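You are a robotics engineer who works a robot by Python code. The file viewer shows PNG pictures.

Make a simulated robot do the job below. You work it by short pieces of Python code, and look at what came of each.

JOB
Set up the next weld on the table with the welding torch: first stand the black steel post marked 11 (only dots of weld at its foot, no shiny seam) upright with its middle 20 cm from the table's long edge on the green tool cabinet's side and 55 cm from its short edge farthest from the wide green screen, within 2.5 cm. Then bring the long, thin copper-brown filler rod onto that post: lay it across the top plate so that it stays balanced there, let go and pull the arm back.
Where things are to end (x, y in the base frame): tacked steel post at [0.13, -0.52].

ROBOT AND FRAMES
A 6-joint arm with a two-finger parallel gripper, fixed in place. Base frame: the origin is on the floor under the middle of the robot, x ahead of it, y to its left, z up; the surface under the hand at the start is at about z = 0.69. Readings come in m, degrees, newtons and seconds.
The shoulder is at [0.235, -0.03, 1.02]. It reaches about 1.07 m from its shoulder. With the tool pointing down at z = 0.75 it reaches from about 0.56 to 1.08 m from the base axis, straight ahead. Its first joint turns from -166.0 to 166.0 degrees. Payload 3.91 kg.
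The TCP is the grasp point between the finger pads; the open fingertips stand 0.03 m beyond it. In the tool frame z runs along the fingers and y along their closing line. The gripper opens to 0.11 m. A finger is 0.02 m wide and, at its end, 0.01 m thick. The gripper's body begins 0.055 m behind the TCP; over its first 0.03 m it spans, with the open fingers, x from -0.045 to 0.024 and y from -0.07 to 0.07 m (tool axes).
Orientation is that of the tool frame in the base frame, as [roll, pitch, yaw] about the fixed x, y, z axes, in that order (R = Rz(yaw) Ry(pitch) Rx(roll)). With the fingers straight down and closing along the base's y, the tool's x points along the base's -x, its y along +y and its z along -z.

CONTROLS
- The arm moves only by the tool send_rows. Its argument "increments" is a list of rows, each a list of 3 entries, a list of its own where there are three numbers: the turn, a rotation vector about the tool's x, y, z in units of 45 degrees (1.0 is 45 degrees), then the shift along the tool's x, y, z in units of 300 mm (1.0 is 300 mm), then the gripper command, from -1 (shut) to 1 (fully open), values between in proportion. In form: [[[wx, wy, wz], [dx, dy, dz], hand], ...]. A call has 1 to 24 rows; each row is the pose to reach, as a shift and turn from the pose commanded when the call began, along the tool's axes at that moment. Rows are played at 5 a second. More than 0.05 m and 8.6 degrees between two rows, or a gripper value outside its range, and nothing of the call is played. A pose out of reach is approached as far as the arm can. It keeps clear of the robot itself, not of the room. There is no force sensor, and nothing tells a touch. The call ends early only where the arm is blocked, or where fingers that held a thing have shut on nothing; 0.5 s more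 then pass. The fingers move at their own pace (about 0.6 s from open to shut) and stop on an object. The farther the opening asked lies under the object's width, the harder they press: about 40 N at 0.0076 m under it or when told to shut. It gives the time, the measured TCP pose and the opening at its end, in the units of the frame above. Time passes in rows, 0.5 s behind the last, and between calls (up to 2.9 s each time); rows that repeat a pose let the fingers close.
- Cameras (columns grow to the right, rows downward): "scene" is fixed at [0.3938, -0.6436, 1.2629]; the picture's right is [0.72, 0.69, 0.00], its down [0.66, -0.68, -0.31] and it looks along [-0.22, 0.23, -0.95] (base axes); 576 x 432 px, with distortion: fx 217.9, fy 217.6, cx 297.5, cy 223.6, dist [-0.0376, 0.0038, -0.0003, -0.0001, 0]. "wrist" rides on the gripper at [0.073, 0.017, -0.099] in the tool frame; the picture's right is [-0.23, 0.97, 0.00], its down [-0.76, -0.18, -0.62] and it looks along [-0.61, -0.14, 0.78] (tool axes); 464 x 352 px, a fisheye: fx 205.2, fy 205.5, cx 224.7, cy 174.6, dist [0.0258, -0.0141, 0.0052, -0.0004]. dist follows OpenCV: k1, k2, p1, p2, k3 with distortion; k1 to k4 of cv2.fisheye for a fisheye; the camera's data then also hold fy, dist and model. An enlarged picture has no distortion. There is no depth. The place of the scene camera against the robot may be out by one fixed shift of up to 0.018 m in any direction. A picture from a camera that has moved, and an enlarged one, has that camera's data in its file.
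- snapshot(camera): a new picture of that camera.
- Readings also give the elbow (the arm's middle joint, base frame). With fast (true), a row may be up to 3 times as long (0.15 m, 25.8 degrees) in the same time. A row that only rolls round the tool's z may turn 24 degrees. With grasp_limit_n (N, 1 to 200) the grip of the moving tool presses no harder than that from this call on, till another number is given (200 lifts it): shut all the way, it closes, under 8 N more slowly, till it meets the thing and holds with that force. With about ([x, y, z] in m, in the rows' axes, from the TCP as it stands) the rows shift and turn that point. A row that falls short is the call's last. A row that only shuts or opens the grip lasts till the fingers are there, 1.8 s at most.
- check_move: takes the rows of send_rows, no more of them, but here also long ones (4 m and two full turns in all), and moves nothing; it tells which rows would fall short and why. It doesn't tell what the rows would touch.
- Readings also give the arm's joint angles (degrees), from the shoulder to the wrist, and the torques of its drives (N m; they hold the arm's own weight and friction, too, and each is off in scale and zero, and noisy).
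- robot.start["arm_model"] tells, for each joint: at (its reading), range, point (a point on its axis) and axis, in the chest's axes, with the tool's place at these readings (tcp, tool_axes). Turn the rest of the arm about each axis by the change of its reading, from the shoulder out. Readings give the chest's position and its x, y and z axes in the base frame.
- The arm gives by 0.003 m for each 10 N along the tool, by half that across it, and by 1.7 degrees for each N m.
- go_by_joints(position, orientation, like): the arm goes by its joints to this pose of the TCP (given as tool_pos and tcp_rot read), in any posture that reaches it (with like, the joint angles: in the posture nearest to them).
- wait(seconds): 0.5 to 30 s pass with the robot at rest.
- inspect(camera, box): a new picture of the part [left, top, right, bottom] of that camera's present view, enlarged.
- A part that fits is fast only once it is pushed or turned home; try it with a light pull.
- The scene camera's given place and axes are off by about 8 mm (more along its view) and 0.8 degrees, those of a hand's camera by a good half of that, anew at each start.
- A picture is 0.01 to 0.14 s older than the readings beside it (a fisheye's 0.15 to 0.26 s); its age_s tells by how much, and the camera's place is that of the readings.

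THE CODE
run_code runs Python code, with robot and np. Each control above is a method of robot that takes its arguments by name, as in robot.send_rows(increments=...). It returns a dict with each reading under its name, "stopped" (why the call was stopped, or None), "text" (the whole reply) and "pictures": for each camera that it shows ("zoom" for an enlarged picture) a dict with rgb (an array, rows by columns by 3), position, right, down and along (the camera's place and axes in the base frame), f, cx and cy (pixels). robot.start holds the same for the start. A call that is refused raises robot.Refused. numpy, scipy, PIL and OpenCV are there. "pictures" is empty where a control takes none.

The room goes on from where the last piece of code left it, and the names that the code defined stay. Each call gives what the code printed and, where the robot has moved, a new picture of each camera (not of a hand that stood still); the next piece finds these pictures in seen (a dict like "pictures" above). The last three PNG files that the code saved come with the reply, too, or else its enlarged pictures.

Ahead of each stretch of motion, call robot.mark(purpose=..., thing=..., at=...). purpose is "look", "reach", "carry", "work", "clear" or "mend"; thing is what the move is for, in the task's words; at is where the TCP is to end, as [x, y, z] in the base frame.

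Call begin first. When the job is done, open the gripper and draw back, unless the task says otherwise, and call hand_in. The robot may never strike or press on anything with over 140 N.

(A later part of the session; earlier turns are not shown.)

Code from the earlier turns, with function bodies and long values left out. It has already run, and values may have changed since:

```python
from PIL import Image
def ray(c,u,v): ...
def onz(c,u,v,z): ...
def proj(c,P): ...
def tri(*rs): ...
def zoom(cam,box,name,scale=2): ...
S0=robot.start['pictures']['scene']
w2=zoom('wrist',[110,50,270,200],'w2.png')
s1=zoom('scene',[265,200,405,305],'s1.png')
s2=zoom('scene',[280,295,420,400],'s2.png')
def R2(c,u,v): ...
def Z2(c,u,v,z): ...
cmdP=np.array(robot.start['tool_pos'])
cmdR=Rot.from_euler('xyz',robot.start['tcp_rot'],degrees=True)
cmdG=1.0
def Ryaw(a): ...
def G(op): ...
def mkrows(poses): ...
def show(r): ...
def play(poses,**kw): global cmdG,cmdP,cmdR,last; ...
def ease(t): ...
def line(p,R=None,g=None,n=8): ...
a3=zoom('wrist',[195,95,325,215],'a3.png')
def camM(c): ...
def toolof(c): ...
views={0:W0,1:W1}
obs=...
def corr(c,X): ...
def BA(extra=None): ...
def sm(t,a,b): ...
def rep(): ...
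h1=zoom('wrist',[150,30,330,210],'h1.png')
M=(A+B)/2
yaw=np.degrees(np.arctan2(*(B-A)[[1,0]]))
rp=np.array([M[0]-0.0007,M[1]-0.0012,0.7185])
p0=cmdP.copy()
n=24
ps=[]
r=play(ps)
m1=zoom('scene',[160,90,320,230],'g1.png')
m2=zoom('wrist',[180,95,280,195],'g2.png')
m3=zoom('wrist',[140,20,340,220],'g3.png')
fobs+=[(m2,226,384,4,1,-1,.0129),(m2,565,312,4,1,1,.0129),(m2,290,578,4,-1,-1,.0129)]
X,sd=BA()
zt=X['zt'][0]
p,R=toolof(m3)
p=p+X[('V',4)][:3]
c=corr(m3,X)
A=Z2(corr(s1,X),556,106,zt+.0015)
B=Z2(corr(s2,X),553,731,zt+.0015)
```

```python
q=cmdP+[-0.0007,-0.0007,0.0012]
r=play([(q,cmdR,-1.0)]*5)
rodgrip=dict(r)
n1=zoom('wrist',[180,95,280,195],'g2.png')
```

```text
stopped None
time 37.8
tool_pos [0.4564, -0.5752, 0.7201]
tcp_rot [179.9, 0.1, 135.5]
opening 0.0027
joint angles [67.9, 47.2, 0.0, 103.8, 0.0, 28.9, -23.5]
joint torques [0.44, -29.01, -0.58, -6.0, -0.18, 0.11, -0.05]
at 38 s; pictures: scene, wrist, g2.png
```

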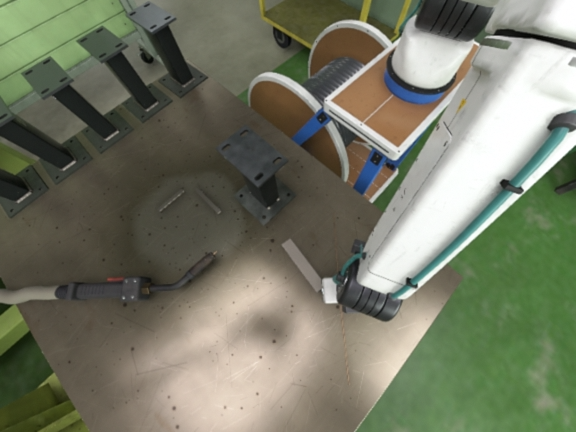

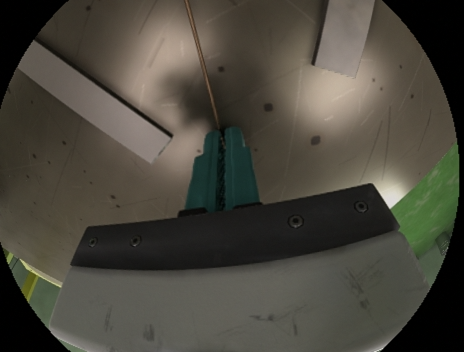

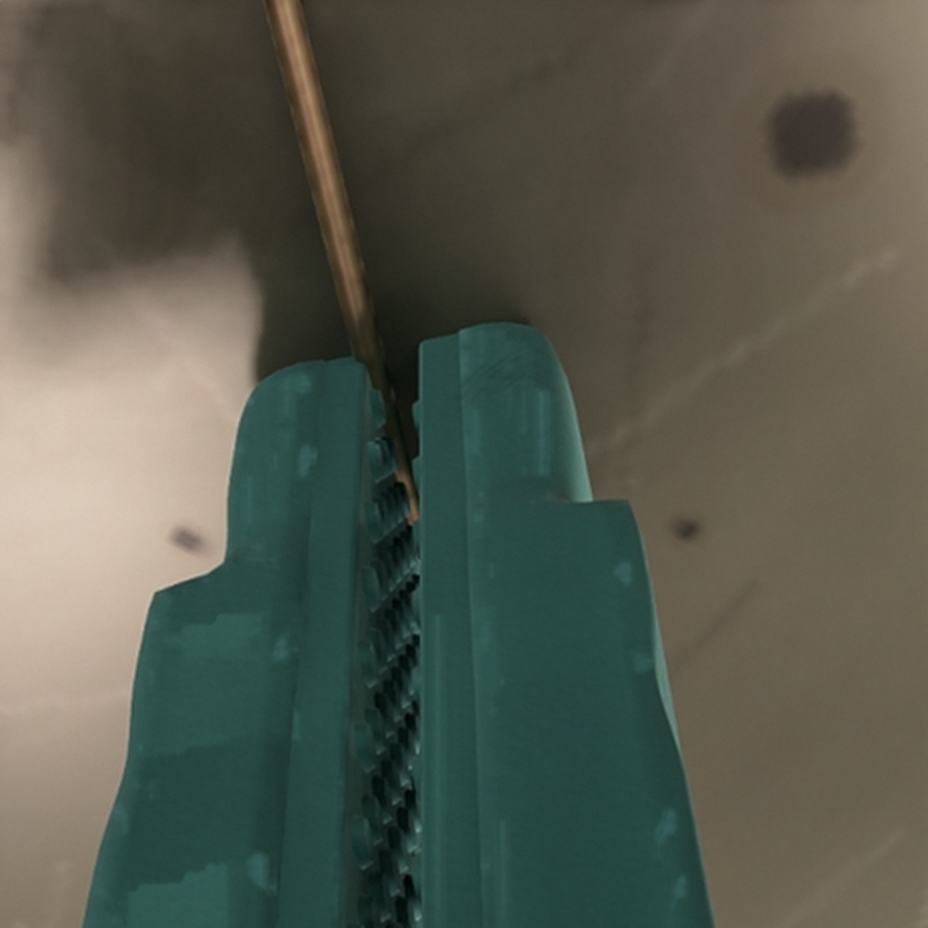

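```python
n2=zoom('wrist',[195,100,255,160],'g2.png')
n3=zoom('wrist',[140,20,340,220],'g3.png')
n4=zoom('scene',[240,195,440,400],'g1.png')
```

```text
at 38 s; pictures: g2.png, g3.png, g1.png
```

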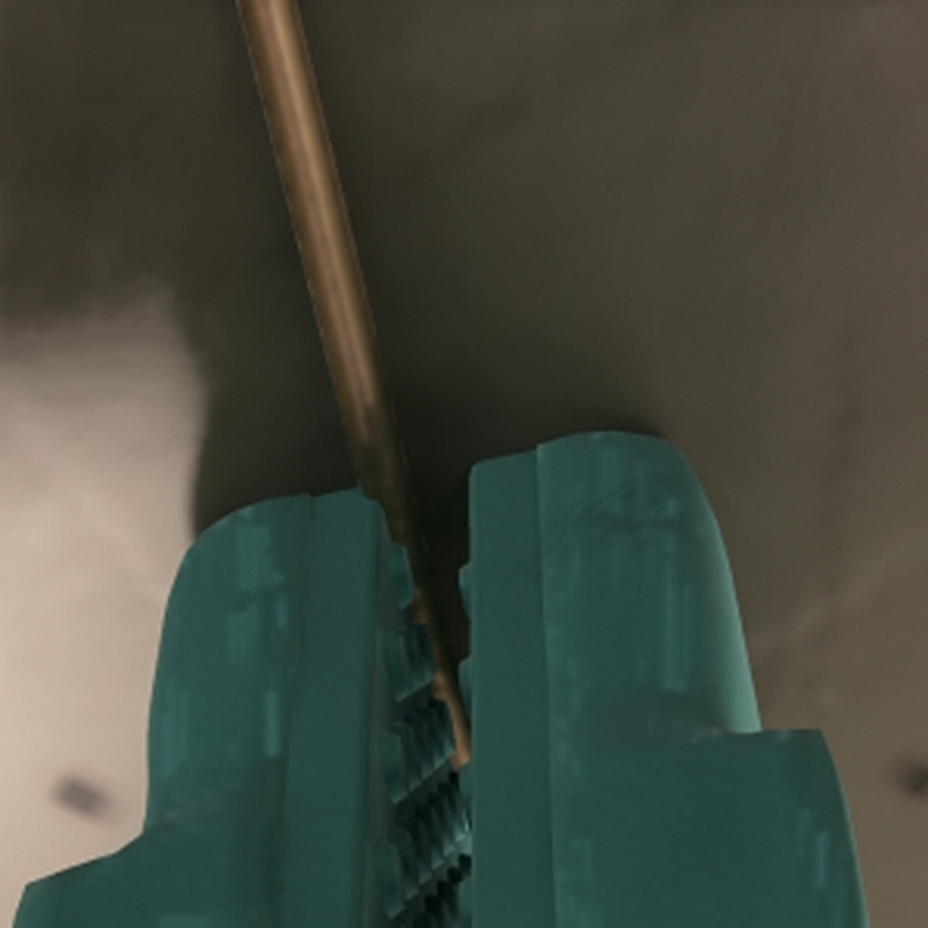

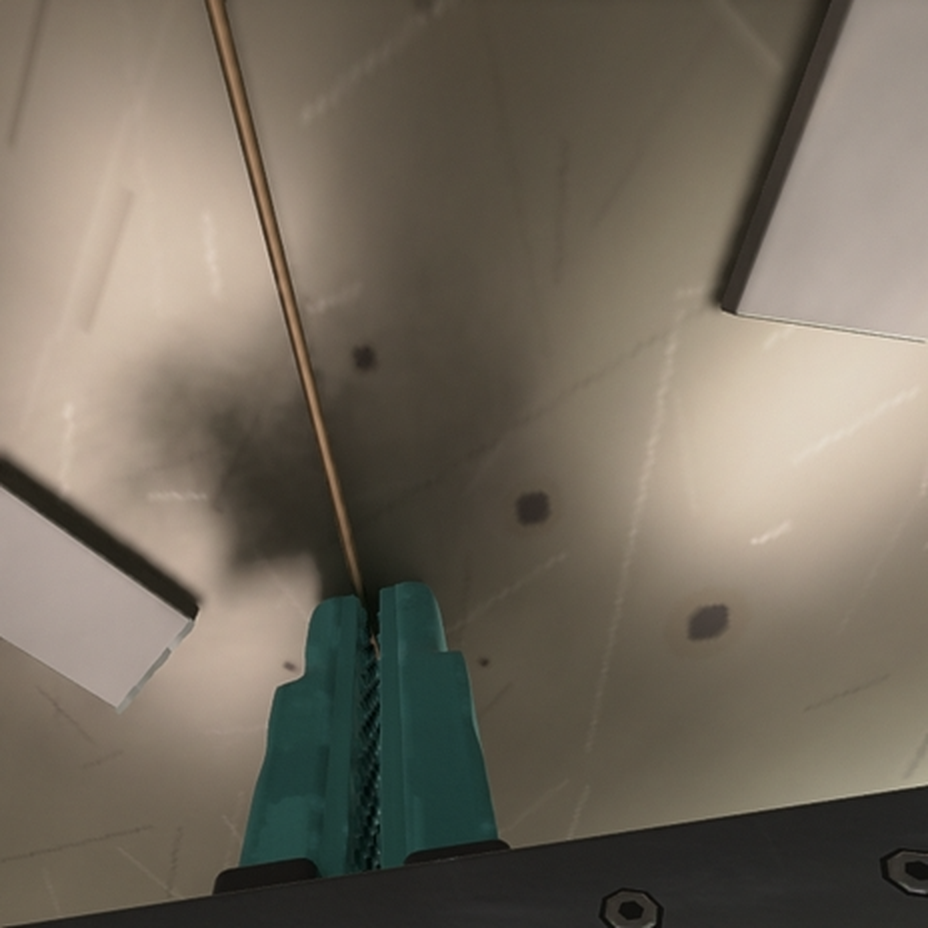

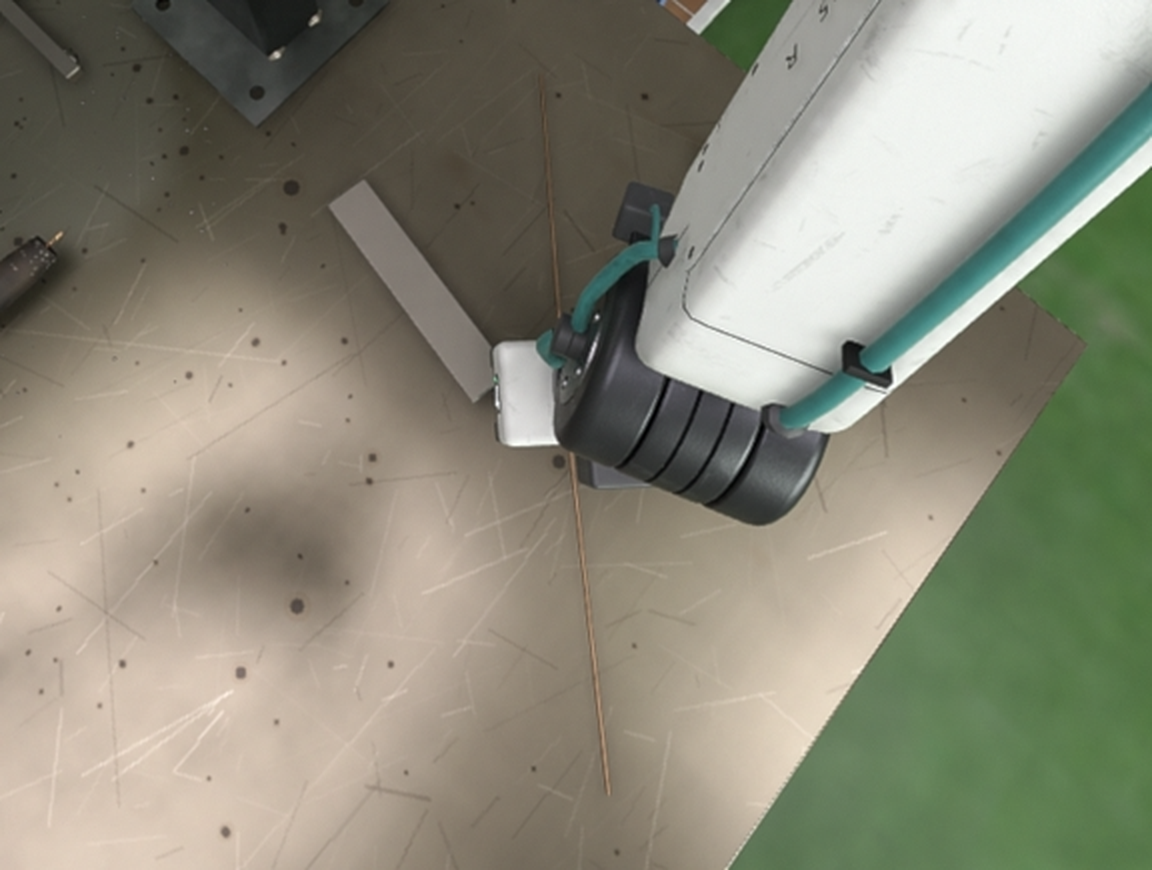

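```python
t=np.array([Z2(corr(m1,X),*p,.887) for p in [(617,227),(879,447),(696,607),(434,372)]]);print(t,t.mean(0),np.linalg.norm(t-np.roll(t,1,0),axis=1))
PC=t.mean(0)
robot.mark(purpose='carry',thing='copper-brown filler rod',at=[float(PC[0]),float(PC[1]),0.92])
r=play(line(cmdP+[0,0,0.045],n=6))
n5=zoom('wrist',[195,100,255,160],'g2.png')
n6=zoom('wrist',[140,20,340,220],'g3.png')
n7=zoom('scene',[240,195,440,420],'g1.png')
```

```text
[[ 0.0632 -0.481   0.887 ]
 [ 0.1938 -0.4818  0.887 ]
 [ 0.1929 -0.5646  0.887 ]
 [ 0.0634 -0.5649  0.887 ]] [ 0.1283 -0.5231  0.887 ] [0.084  0.1306 0.0828 0.1295]
stopped None
time 39.4
tool_pos [0.4567, -0.5756, 0.7639]
tcp_rot [179.9, 0.0, 135.5]
opening 0.0027
joint angles [67.9, 42.5, 0.0, 104.8, -0.1, 32.8, -23.5]
joint torques [-0.18, -30.31, -0.31, -7.5, -0.01, 0.02, -0.05]
at 39 s; pictures: scene, wrist, g2.png, g3.png, g1.png
```

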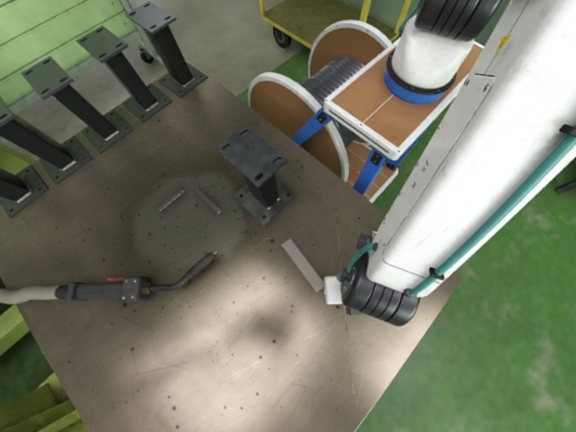

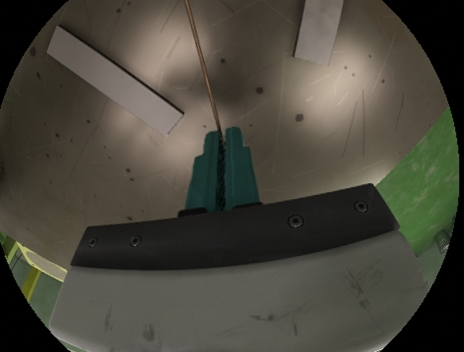

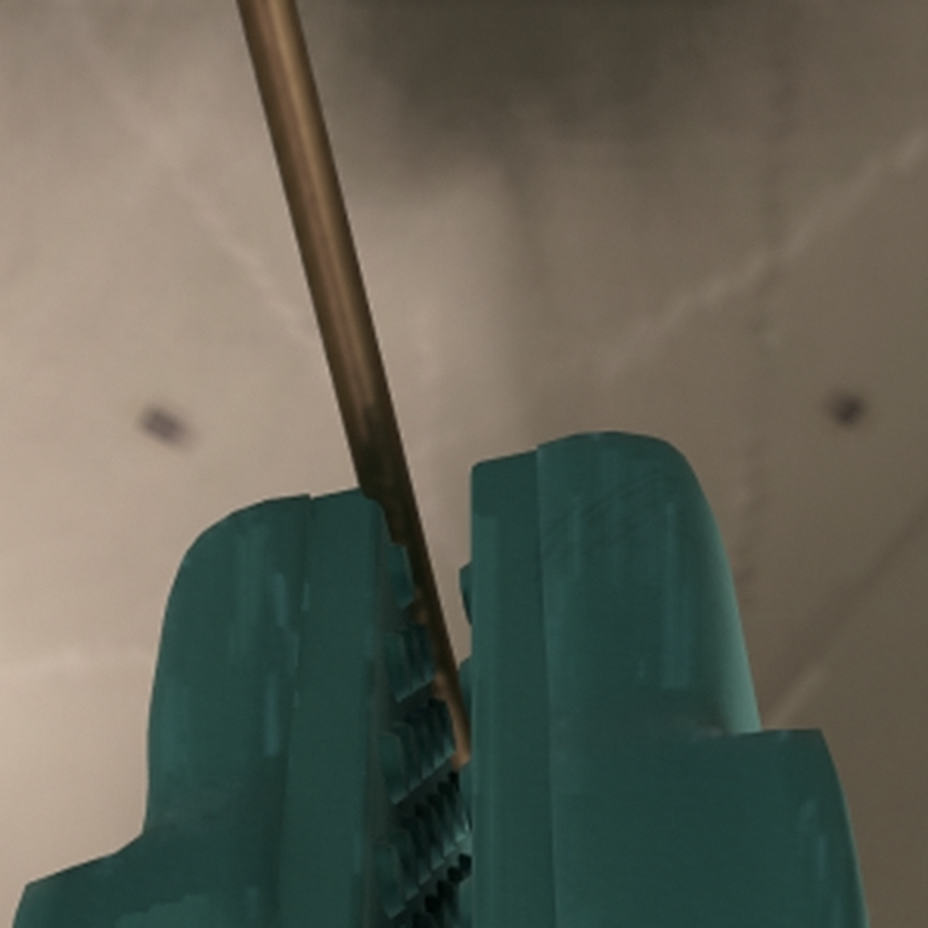

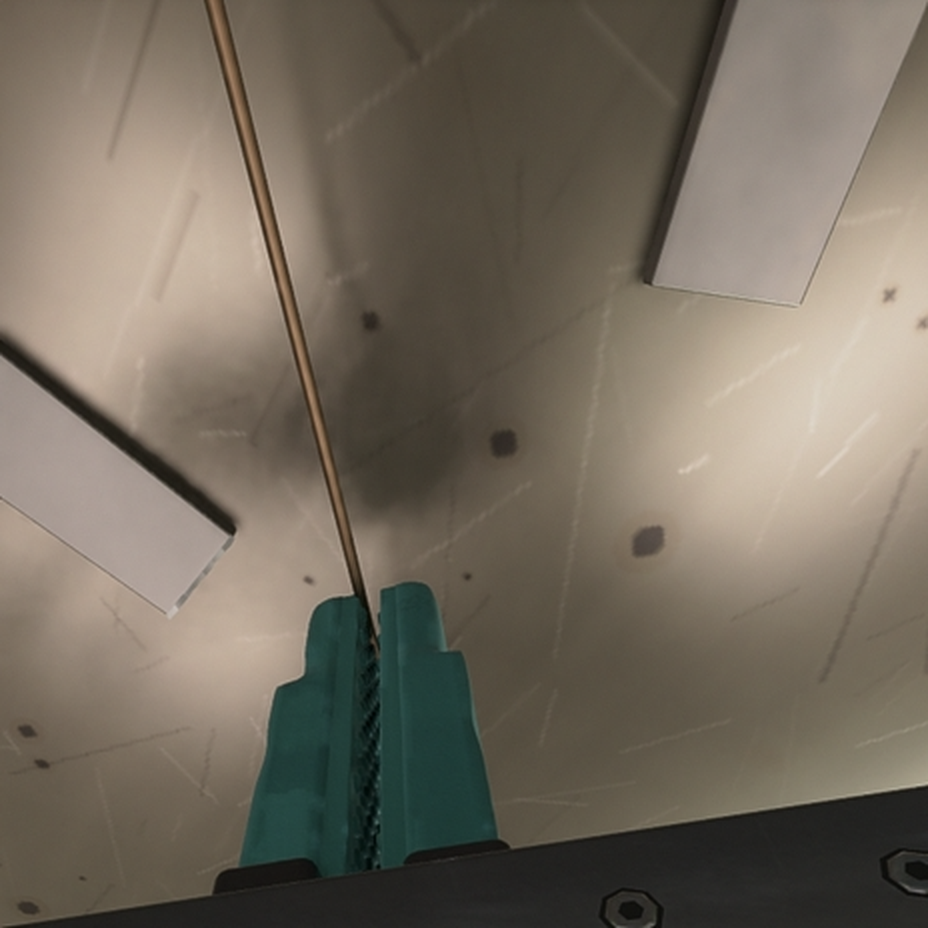

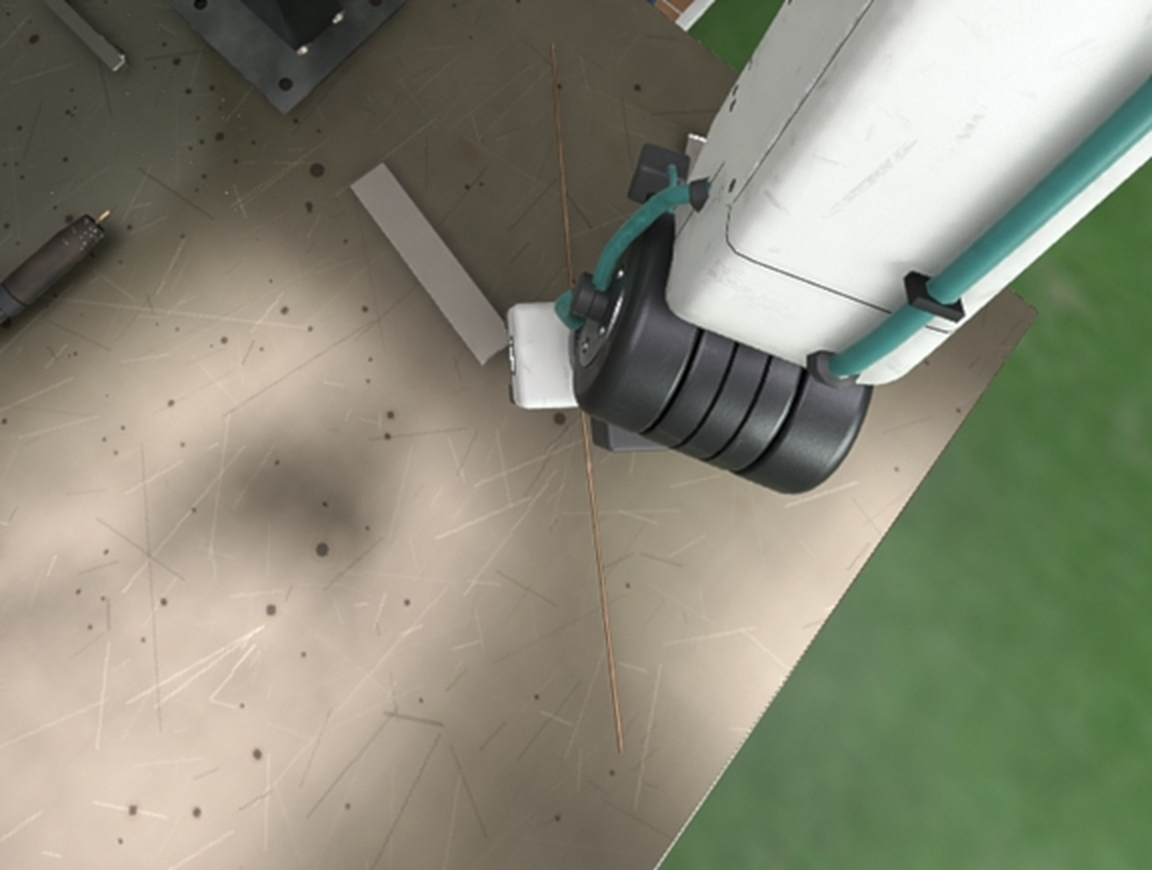

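```python
lp=np.array([PC[0],PC[1]-0.001,0.927])
y0=yaw;y1=-90.
p0=cmdP.copy();n=24;ps=[]
for i in range(1,n+1):
    t=i/n;s=sm(t,.17,.8)
    z=p0[2]+(0.96-p0[2])*sm(t,0,.45)+(lp[2]-0.96)*sm(t,.7,1)
    ps.append((np.r_[p0[:2]+(lp-p0)[:2]*s,z],Ryaw(y0+(y1-y0)*sm(t,.1,.78)),-1.0))
# clearance of the rod over the post
for p,R,g in ps:
    pts=p+R.apply([[x,0,.029] for x in np.linspace(-.212,.212,60)])
    over=(abs(pts[:,0]-PC[0])<.095)&(abs(pts[:,1]-PC[1])<.075)
    if over.any(): print(p,round(pts[over,2].min()-.887,3))
print(robot.check_move(increments=mkrows(ps))['text'])
r=play(ps)
o1=zoom('scene',[150,70,350,240],'g1.png')
o2=zoom('wrist',[100,20,360,250],'g2.png')
```

```text
[ 0.2148 -0.5379  0.96  ] 0.044
[ 0.1867 -0.5334  0.96  ] 0.044
[ 0.1631 -0.5297  0.96  ] 0.044
[ 0.1451 -0.5268  0.9599] 0.044
[ 0.1333 -0.5249  0.9578] 0.042
[ 0.1284 -0.5241  0.953 ] 0.037
[ 0.1283 -0.5241  0.9464] 0.03
[ 0.1283 -0.5241  0.9392] 0.023
[ 0.1283 -0.5241  0.9329] 0.017
[ 0.1283 -0.5241  0.9285] 0.013
[ 0.1283 -0.5241  0.927 ] 0.011
every row is in reach
stopped None
time 44.5
tool_pos [0.1284, -0.524, 0.9263]
tcp_rot [179.9, -0.2, 90.0]
opening 0.0027
joint angles [102.2, 18.9, 0.0, 117.5, 0.1, 43.9, -12.4]
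joint torques [-0.45, -22.44, -0.3, -9.24, -0.06, 0.03, -0.07]
at 45 s; pictures: scene, wrist, g1.png, g2.png
```

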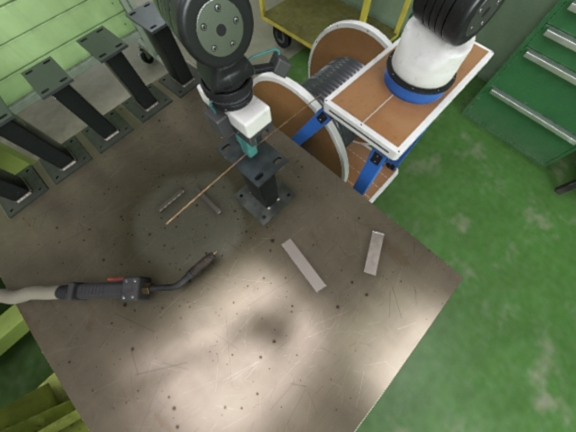

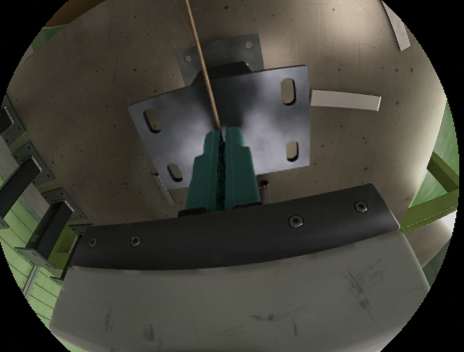

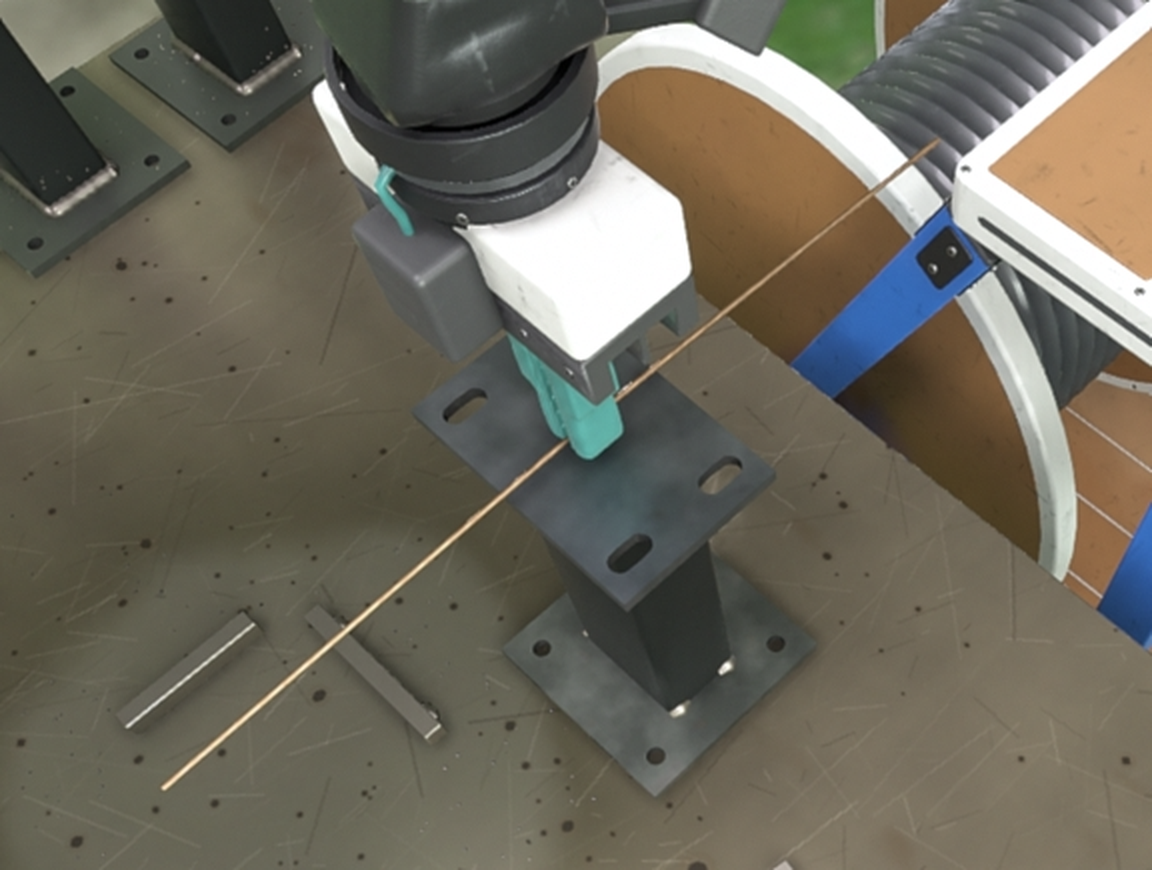

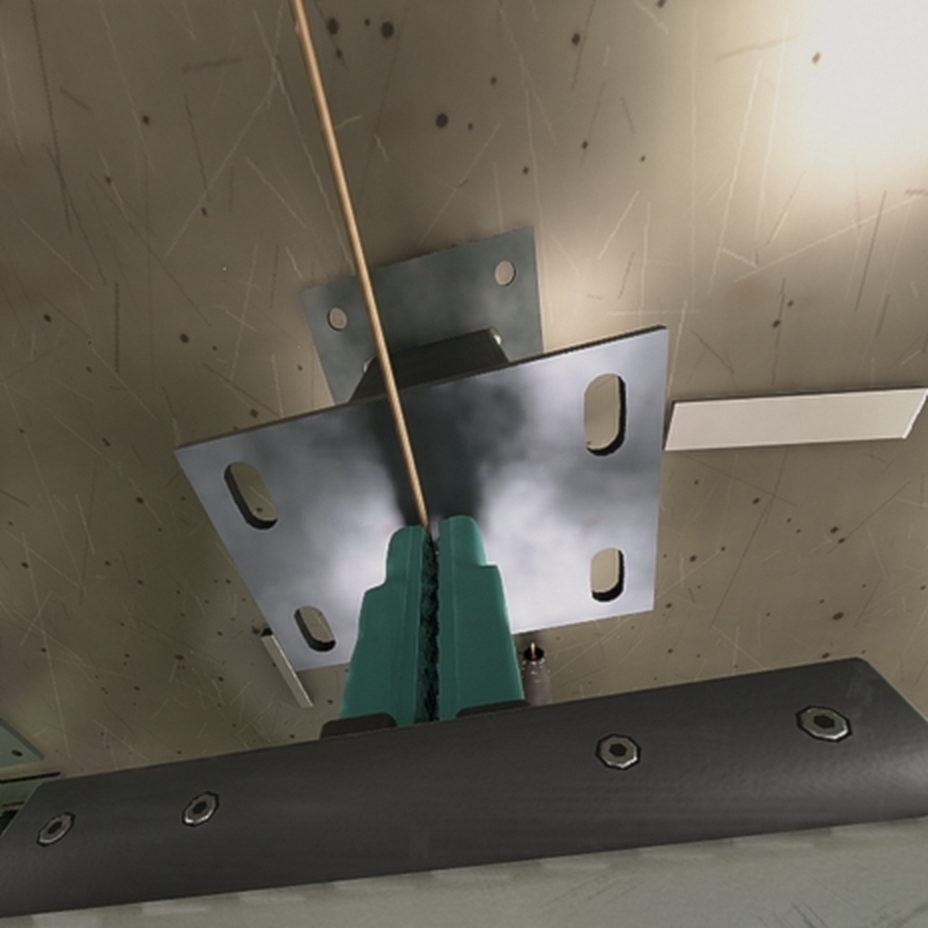

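```python
o1['view']='S';o2['view']=5
c=corr(o1,X)
a=Z2(c,937,143,.895);b=Z2(c,163,789,.895);print(a,b,(a+b)/2,np.linalg.norm(a-b))
print([Z2(c,*p,.887) for p in [(775,472),(626,604),(413,410)]])
c=corr(o2,X)
for z in (.885,.887,.889):
    t=np.array([Z2(c,*p,z) for p in [(174,451),(667,329),(653,609),(296,671)]]);print(t.mean(0),np.linalg.norm(t-np.roll(t,1,0),axis=1))
print(toolof(o2)[0])
```

```text
[ 0.1302 -0.3132  0.895 ] [ 0.13   -0.7324  0.895 ] [ 0.1301 -0.5228  0.895 ] 0.41922199762239937
[array([ 0.1931, -0.4818,  0.887 ]), array([ 0.1927, -0.5646,  0.887 ]), array([ 0.0632, -0.5641,  0.887 ])]
[ 0.1303 -0.5247  0.885 ] [0.0847 0.1309 0.0853 0.1312]
[ 0.1305 -0.5237  0.887 ] [0.0835 0.1291 0.084  0.1293]
[ 0.1307 -0.5227  0.889 ] [0.0823 0.1272 0.0828 0.1274]
[ 0.1301 -0.5239  0.9251]
at 45 s; pictures: none, as the robot has not moved
```

```python
r=play(line([lp[0],lp[1],0.9188],n=5))
o3=zoom('scene',[220,125,285,180],'g1.png')
o4=zoom('wrist',[180,60,280,160],'g2.png')
```

```text
stopped None
time 45.7
tool_pos [0.1284, -0.5223, 0.9195]
tcp_rot [-179.9, 0.1, 90.0]
opening 0.0027
joint angles [102.2, 19.3, 0.0, 117.9, 0.0, 42.8, -12.2]
joint torques [-1.43, -18.64, -0.48, -6.27, 0.16, 0.2, -0.06]
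at 46 s; pictures: scene, wrist, g1.png, g2.png
```

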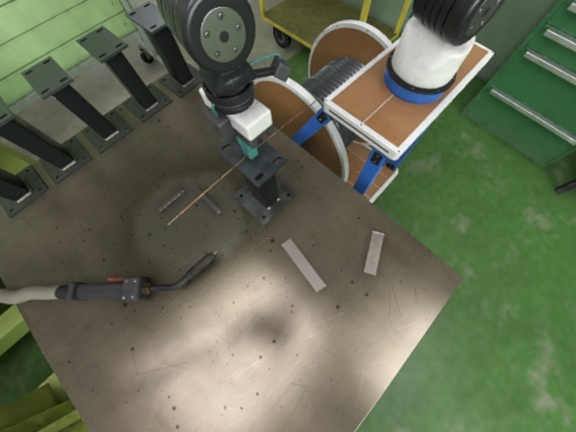

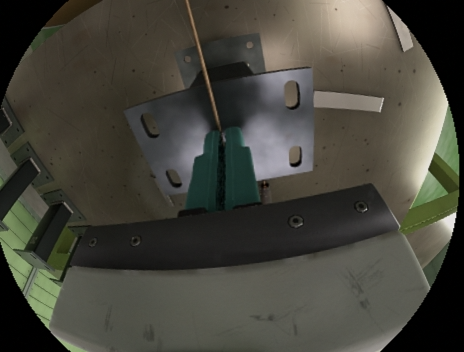

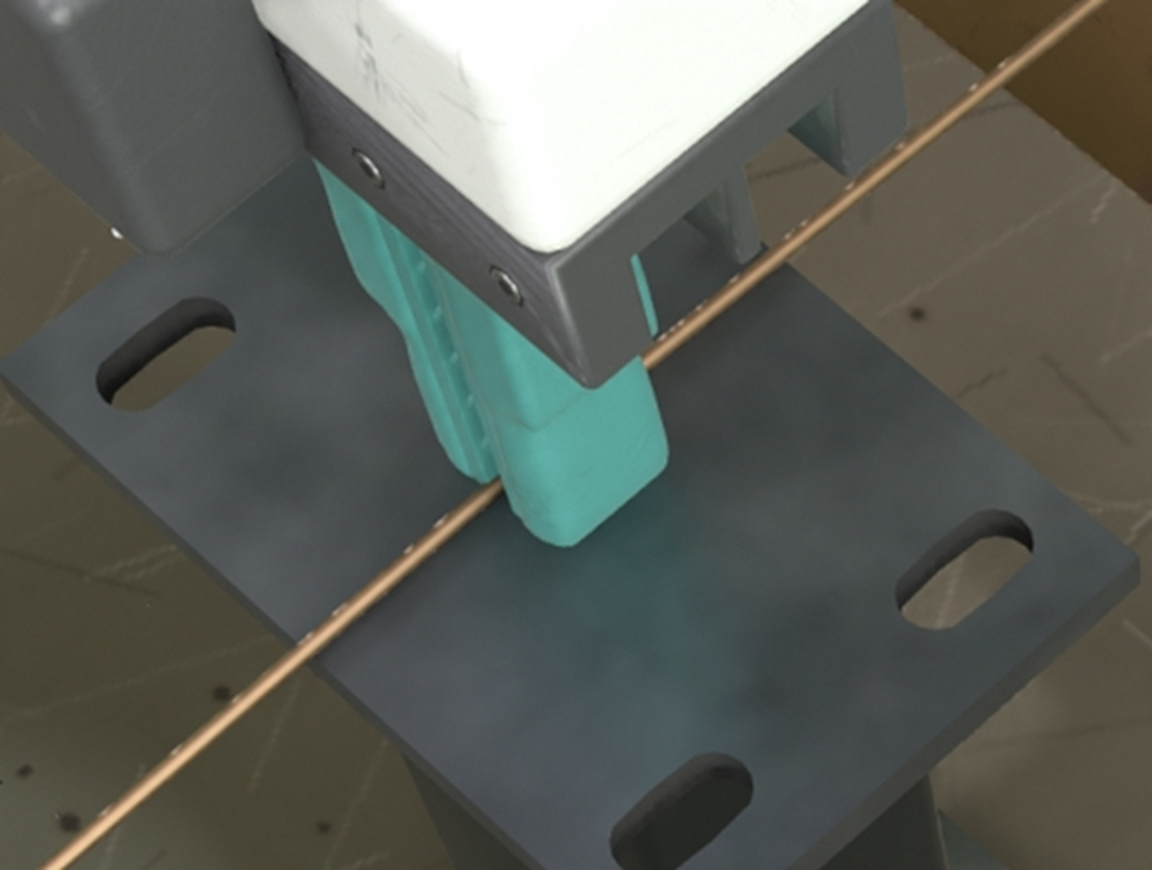

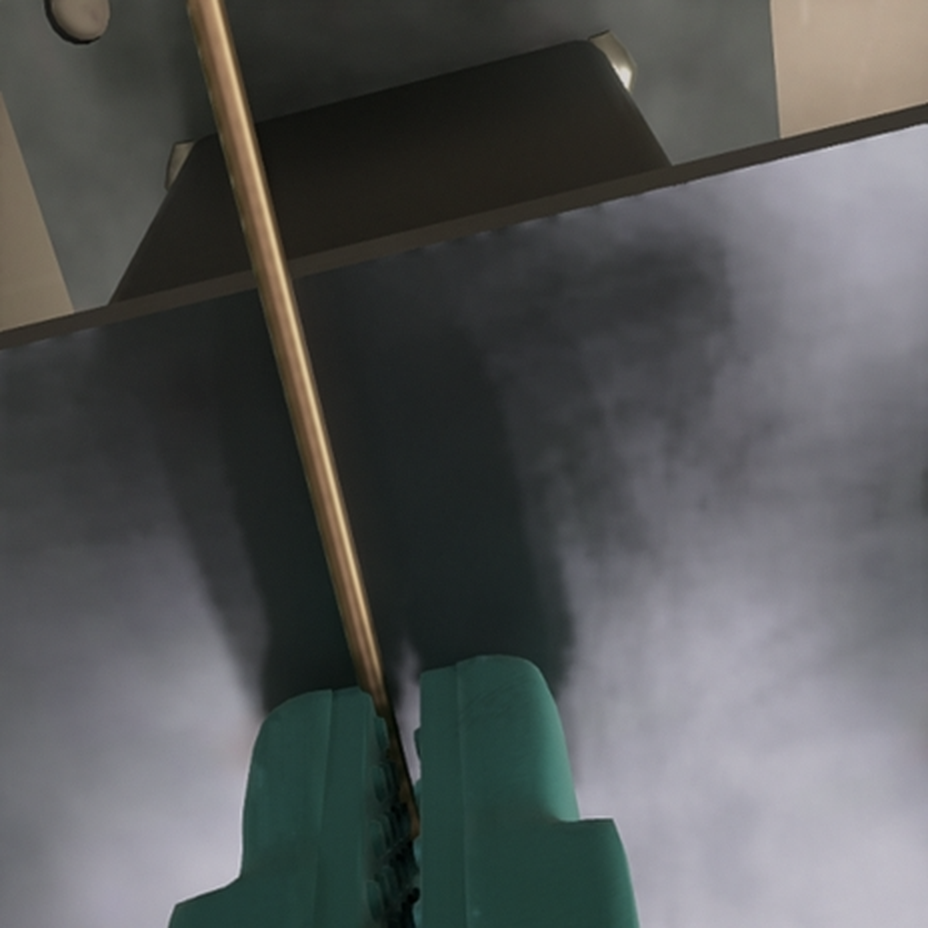

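```python
robot.mark(purpose='clear',thing='copper-brown filler rod',at=[0.25,-0.42,1.06])
q=cmdP+[0,0,0.0008]
r=play([(q,cmdR,G(0.016))]*5)
o5=zoom('scene',[150,70,350,240],'g1.png')
o6=zoom('wrist',[180,60,280,160],'g2.png')
```

```text
stopped None
time 47.3
tool_pos [0.1283, -0.5225, 0.9195]
tcp_rot [-179.9, 0.1, 90.0]
opening 0.0154
joint angles [102.2, 19.3, 0.0, 117.8, 0.0, 42.8, -12.2]
joint torques [-0.68, -20.38, -0.5, -7.81, 0.09, 0.09, -0.08]
at 47 s; pictures: scene, wrist, g1.png, g2.png
```

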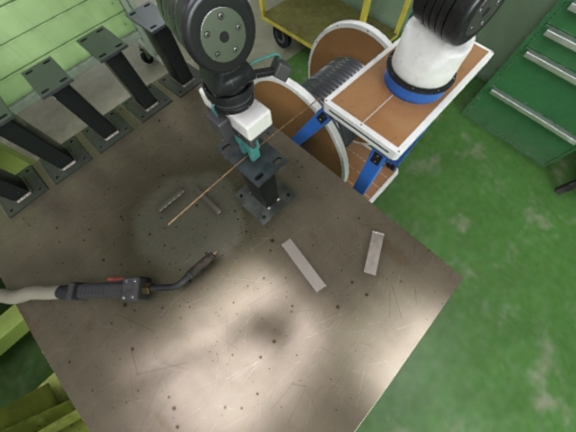

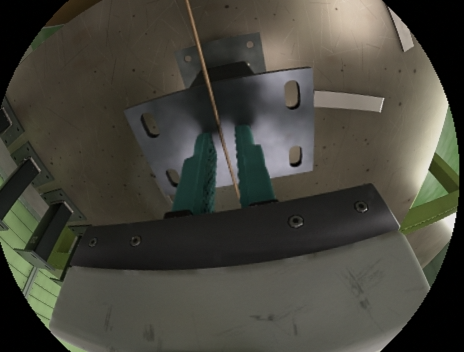

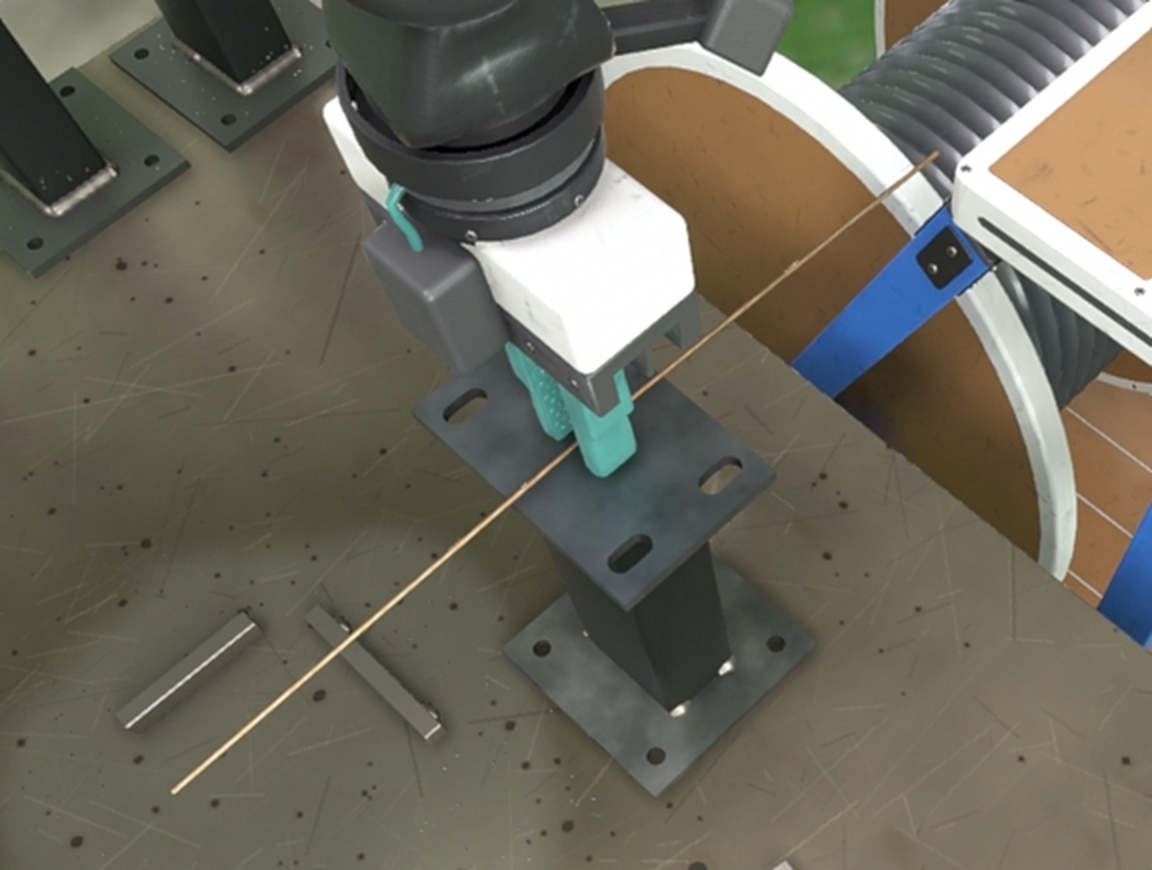

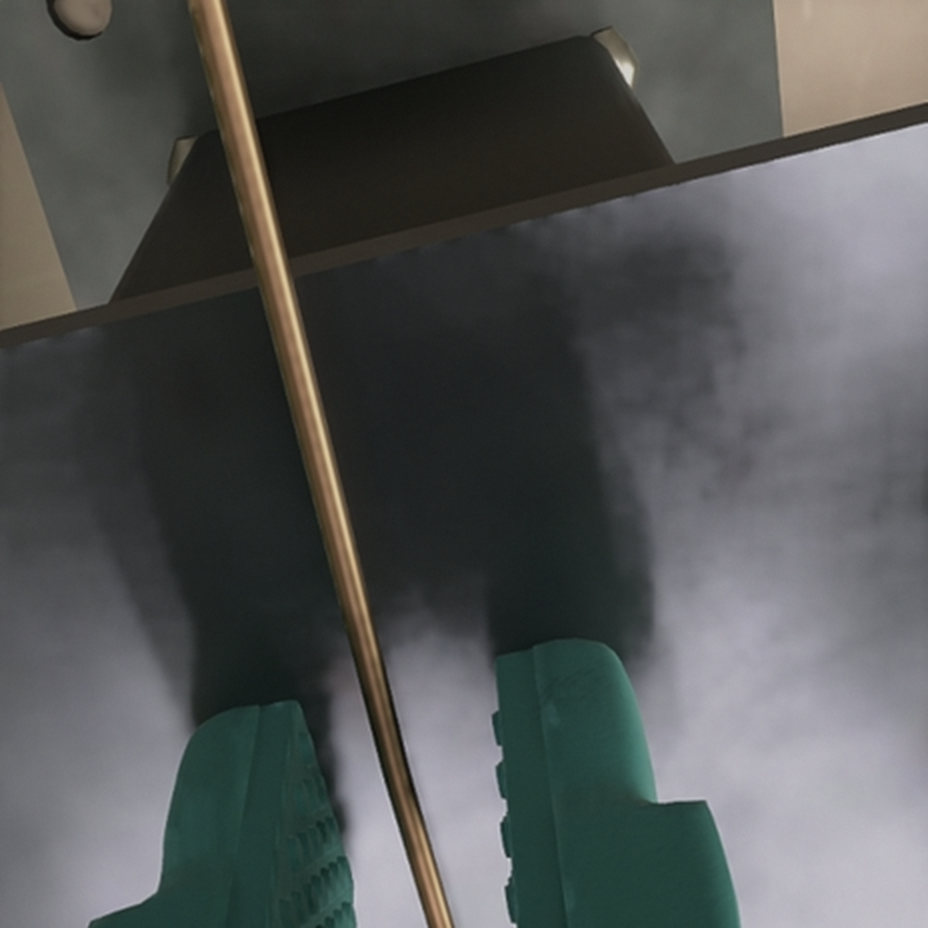

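```python
ep=np.array([0.29,-0.39,1.08])
robot.mark(purpose='clear',thing='copper-brown filler rod',at=ep.tolist())
p0=cmdP.copy();g0=cmdG;n=15;ps=[]
for i in range(1,n+1):
    t=i/n
    ps.append((p0+(ep-p0)*[sm(t,.3,1),sm(t,.3,1),sm(t,0,.85)],cmdR,g0+(1-g0)*sm(t,.14,.6)))
print(robot.check_move(increments=mkrows(ps))['text'])
r=play(ps)
e1=zoom('scene',[150,70,350,240],'g1.png')
robot.wait(seconds=3)
e2=zoom('scene',[150,70,350,240],'g2.png')
SE=robot.snapshot(camera='scene')['pictures']['scene']
Image.fromarray(np.hstack([S0['rgb'],SE['rgb']])).resize((1728,648),Image.LANCZOS).save('cmp.png')
```

```text
every row is in reach
stopped None
time 50.7
tool_pos [0.2903, -0.3885, 1.0793]
tcp_rot [180.0, 0.0, 90.0]
opening 0.1098
joint angles [81.3, -10.3, 0.0, 128.5, 0.2, 61.9, 8.6]
joint torques [0.04, -8.85, -0.33, -11.39, 0.02, 0.17, -0.11]
at 54 s; pictures: scene, wrist, g1.png, g2.png, cmp.png
```

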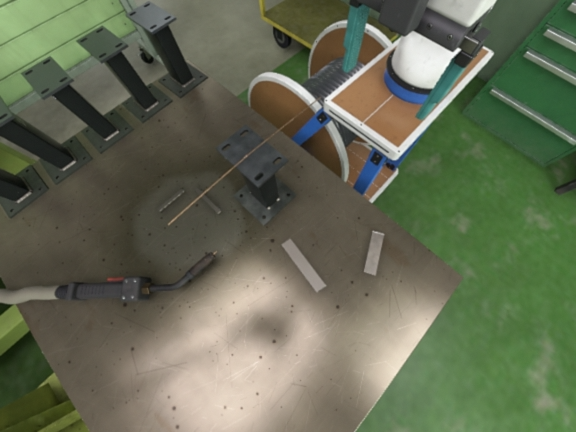

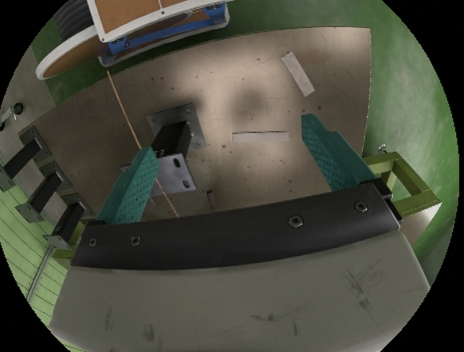

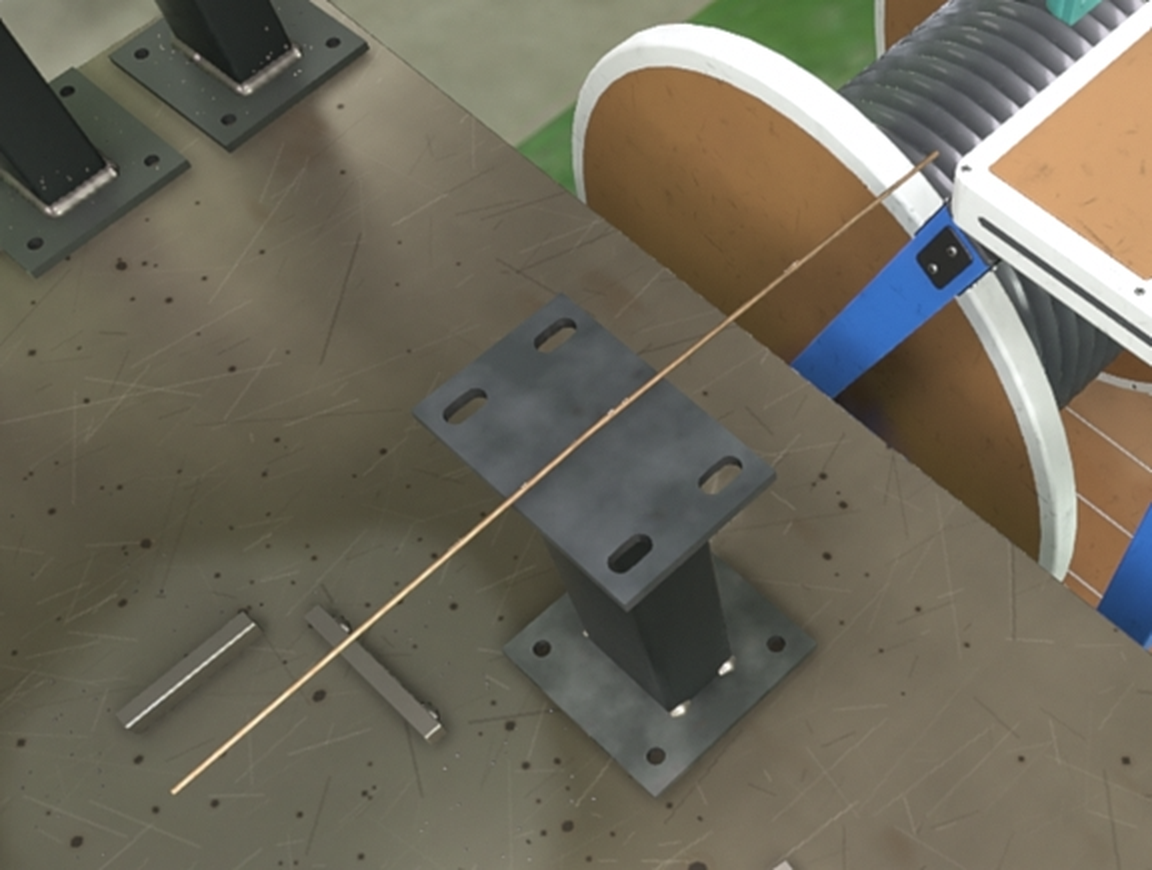

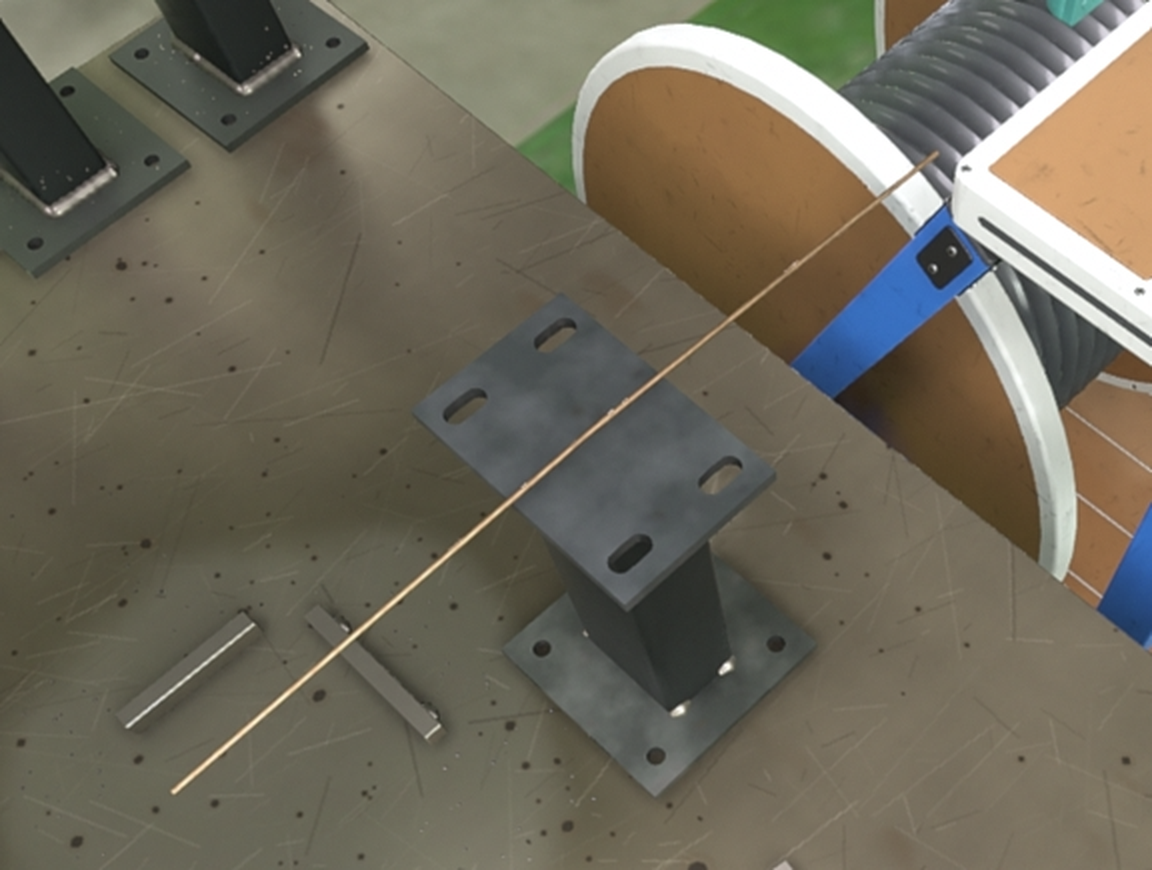

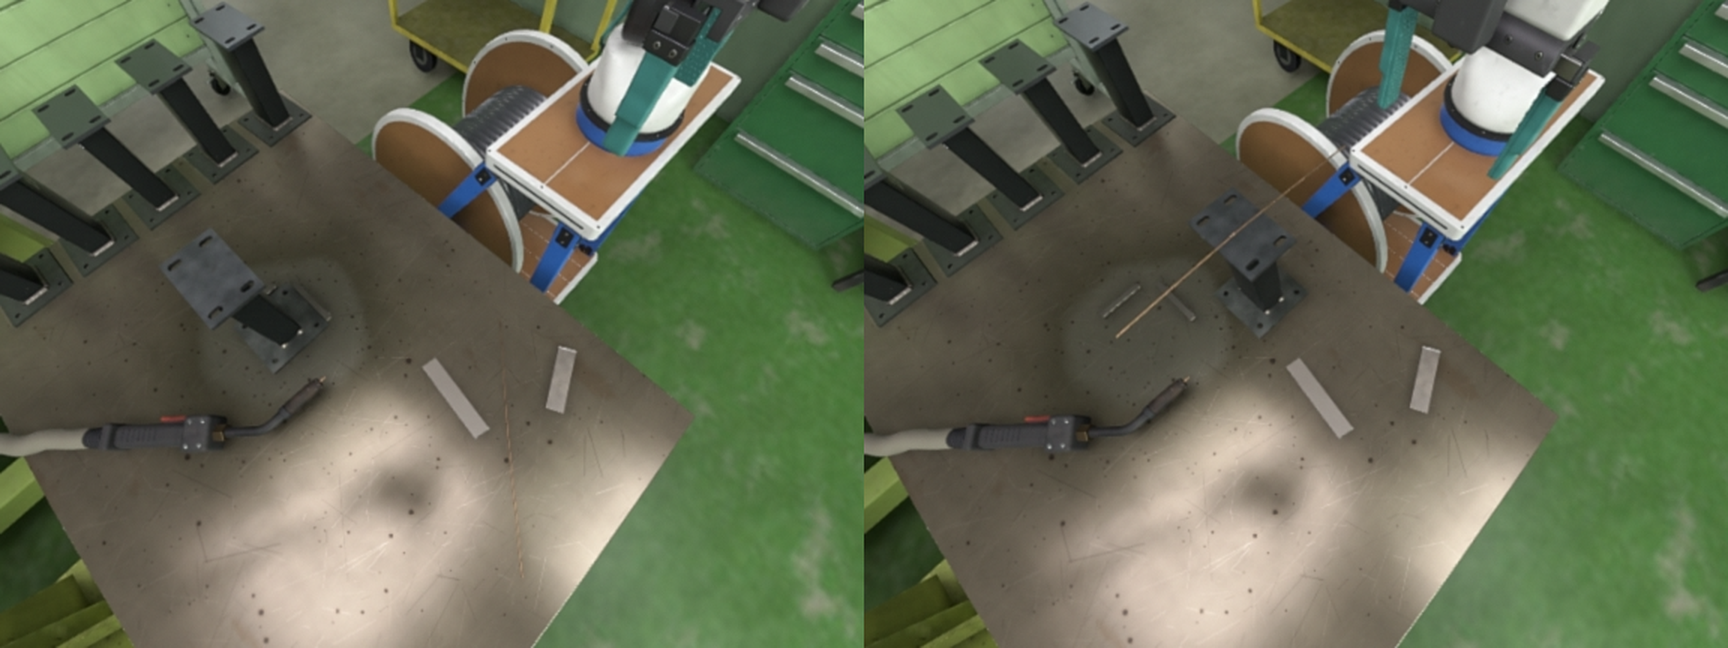

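```python
e2['view']='S';c=corr(e2,X)
pc=(Z2(c,542,648,zt+.006)+Z2(c,776,643,zt+.006))/2
edge=Z2(c,792,366,zt);corner=onz(corr(S0,X),1387/3,831/3,zt);e=onz(corr(S0,X),1062/3,1294/3,zt)
print(pc,edge,'long',edge[1]-pc[1],'short',(corner[0]+e[0])/2-pc[0])
a=Z2(c,937,153,.8885);b=Z2(c,173,793,.8885);print((a+b)/2)
```

```text
[ 0.128  -0.5231  0.6931] [ 0.0444 -0.3254  0.6871] long 0.19763801838943718 short 0.5460421667542013
[ 0.1296 -0.5219  0.8885]
at 54 s; pictures: none, as the robot has not moved
```

Request:
hand_in()

```text
Handed in.
```

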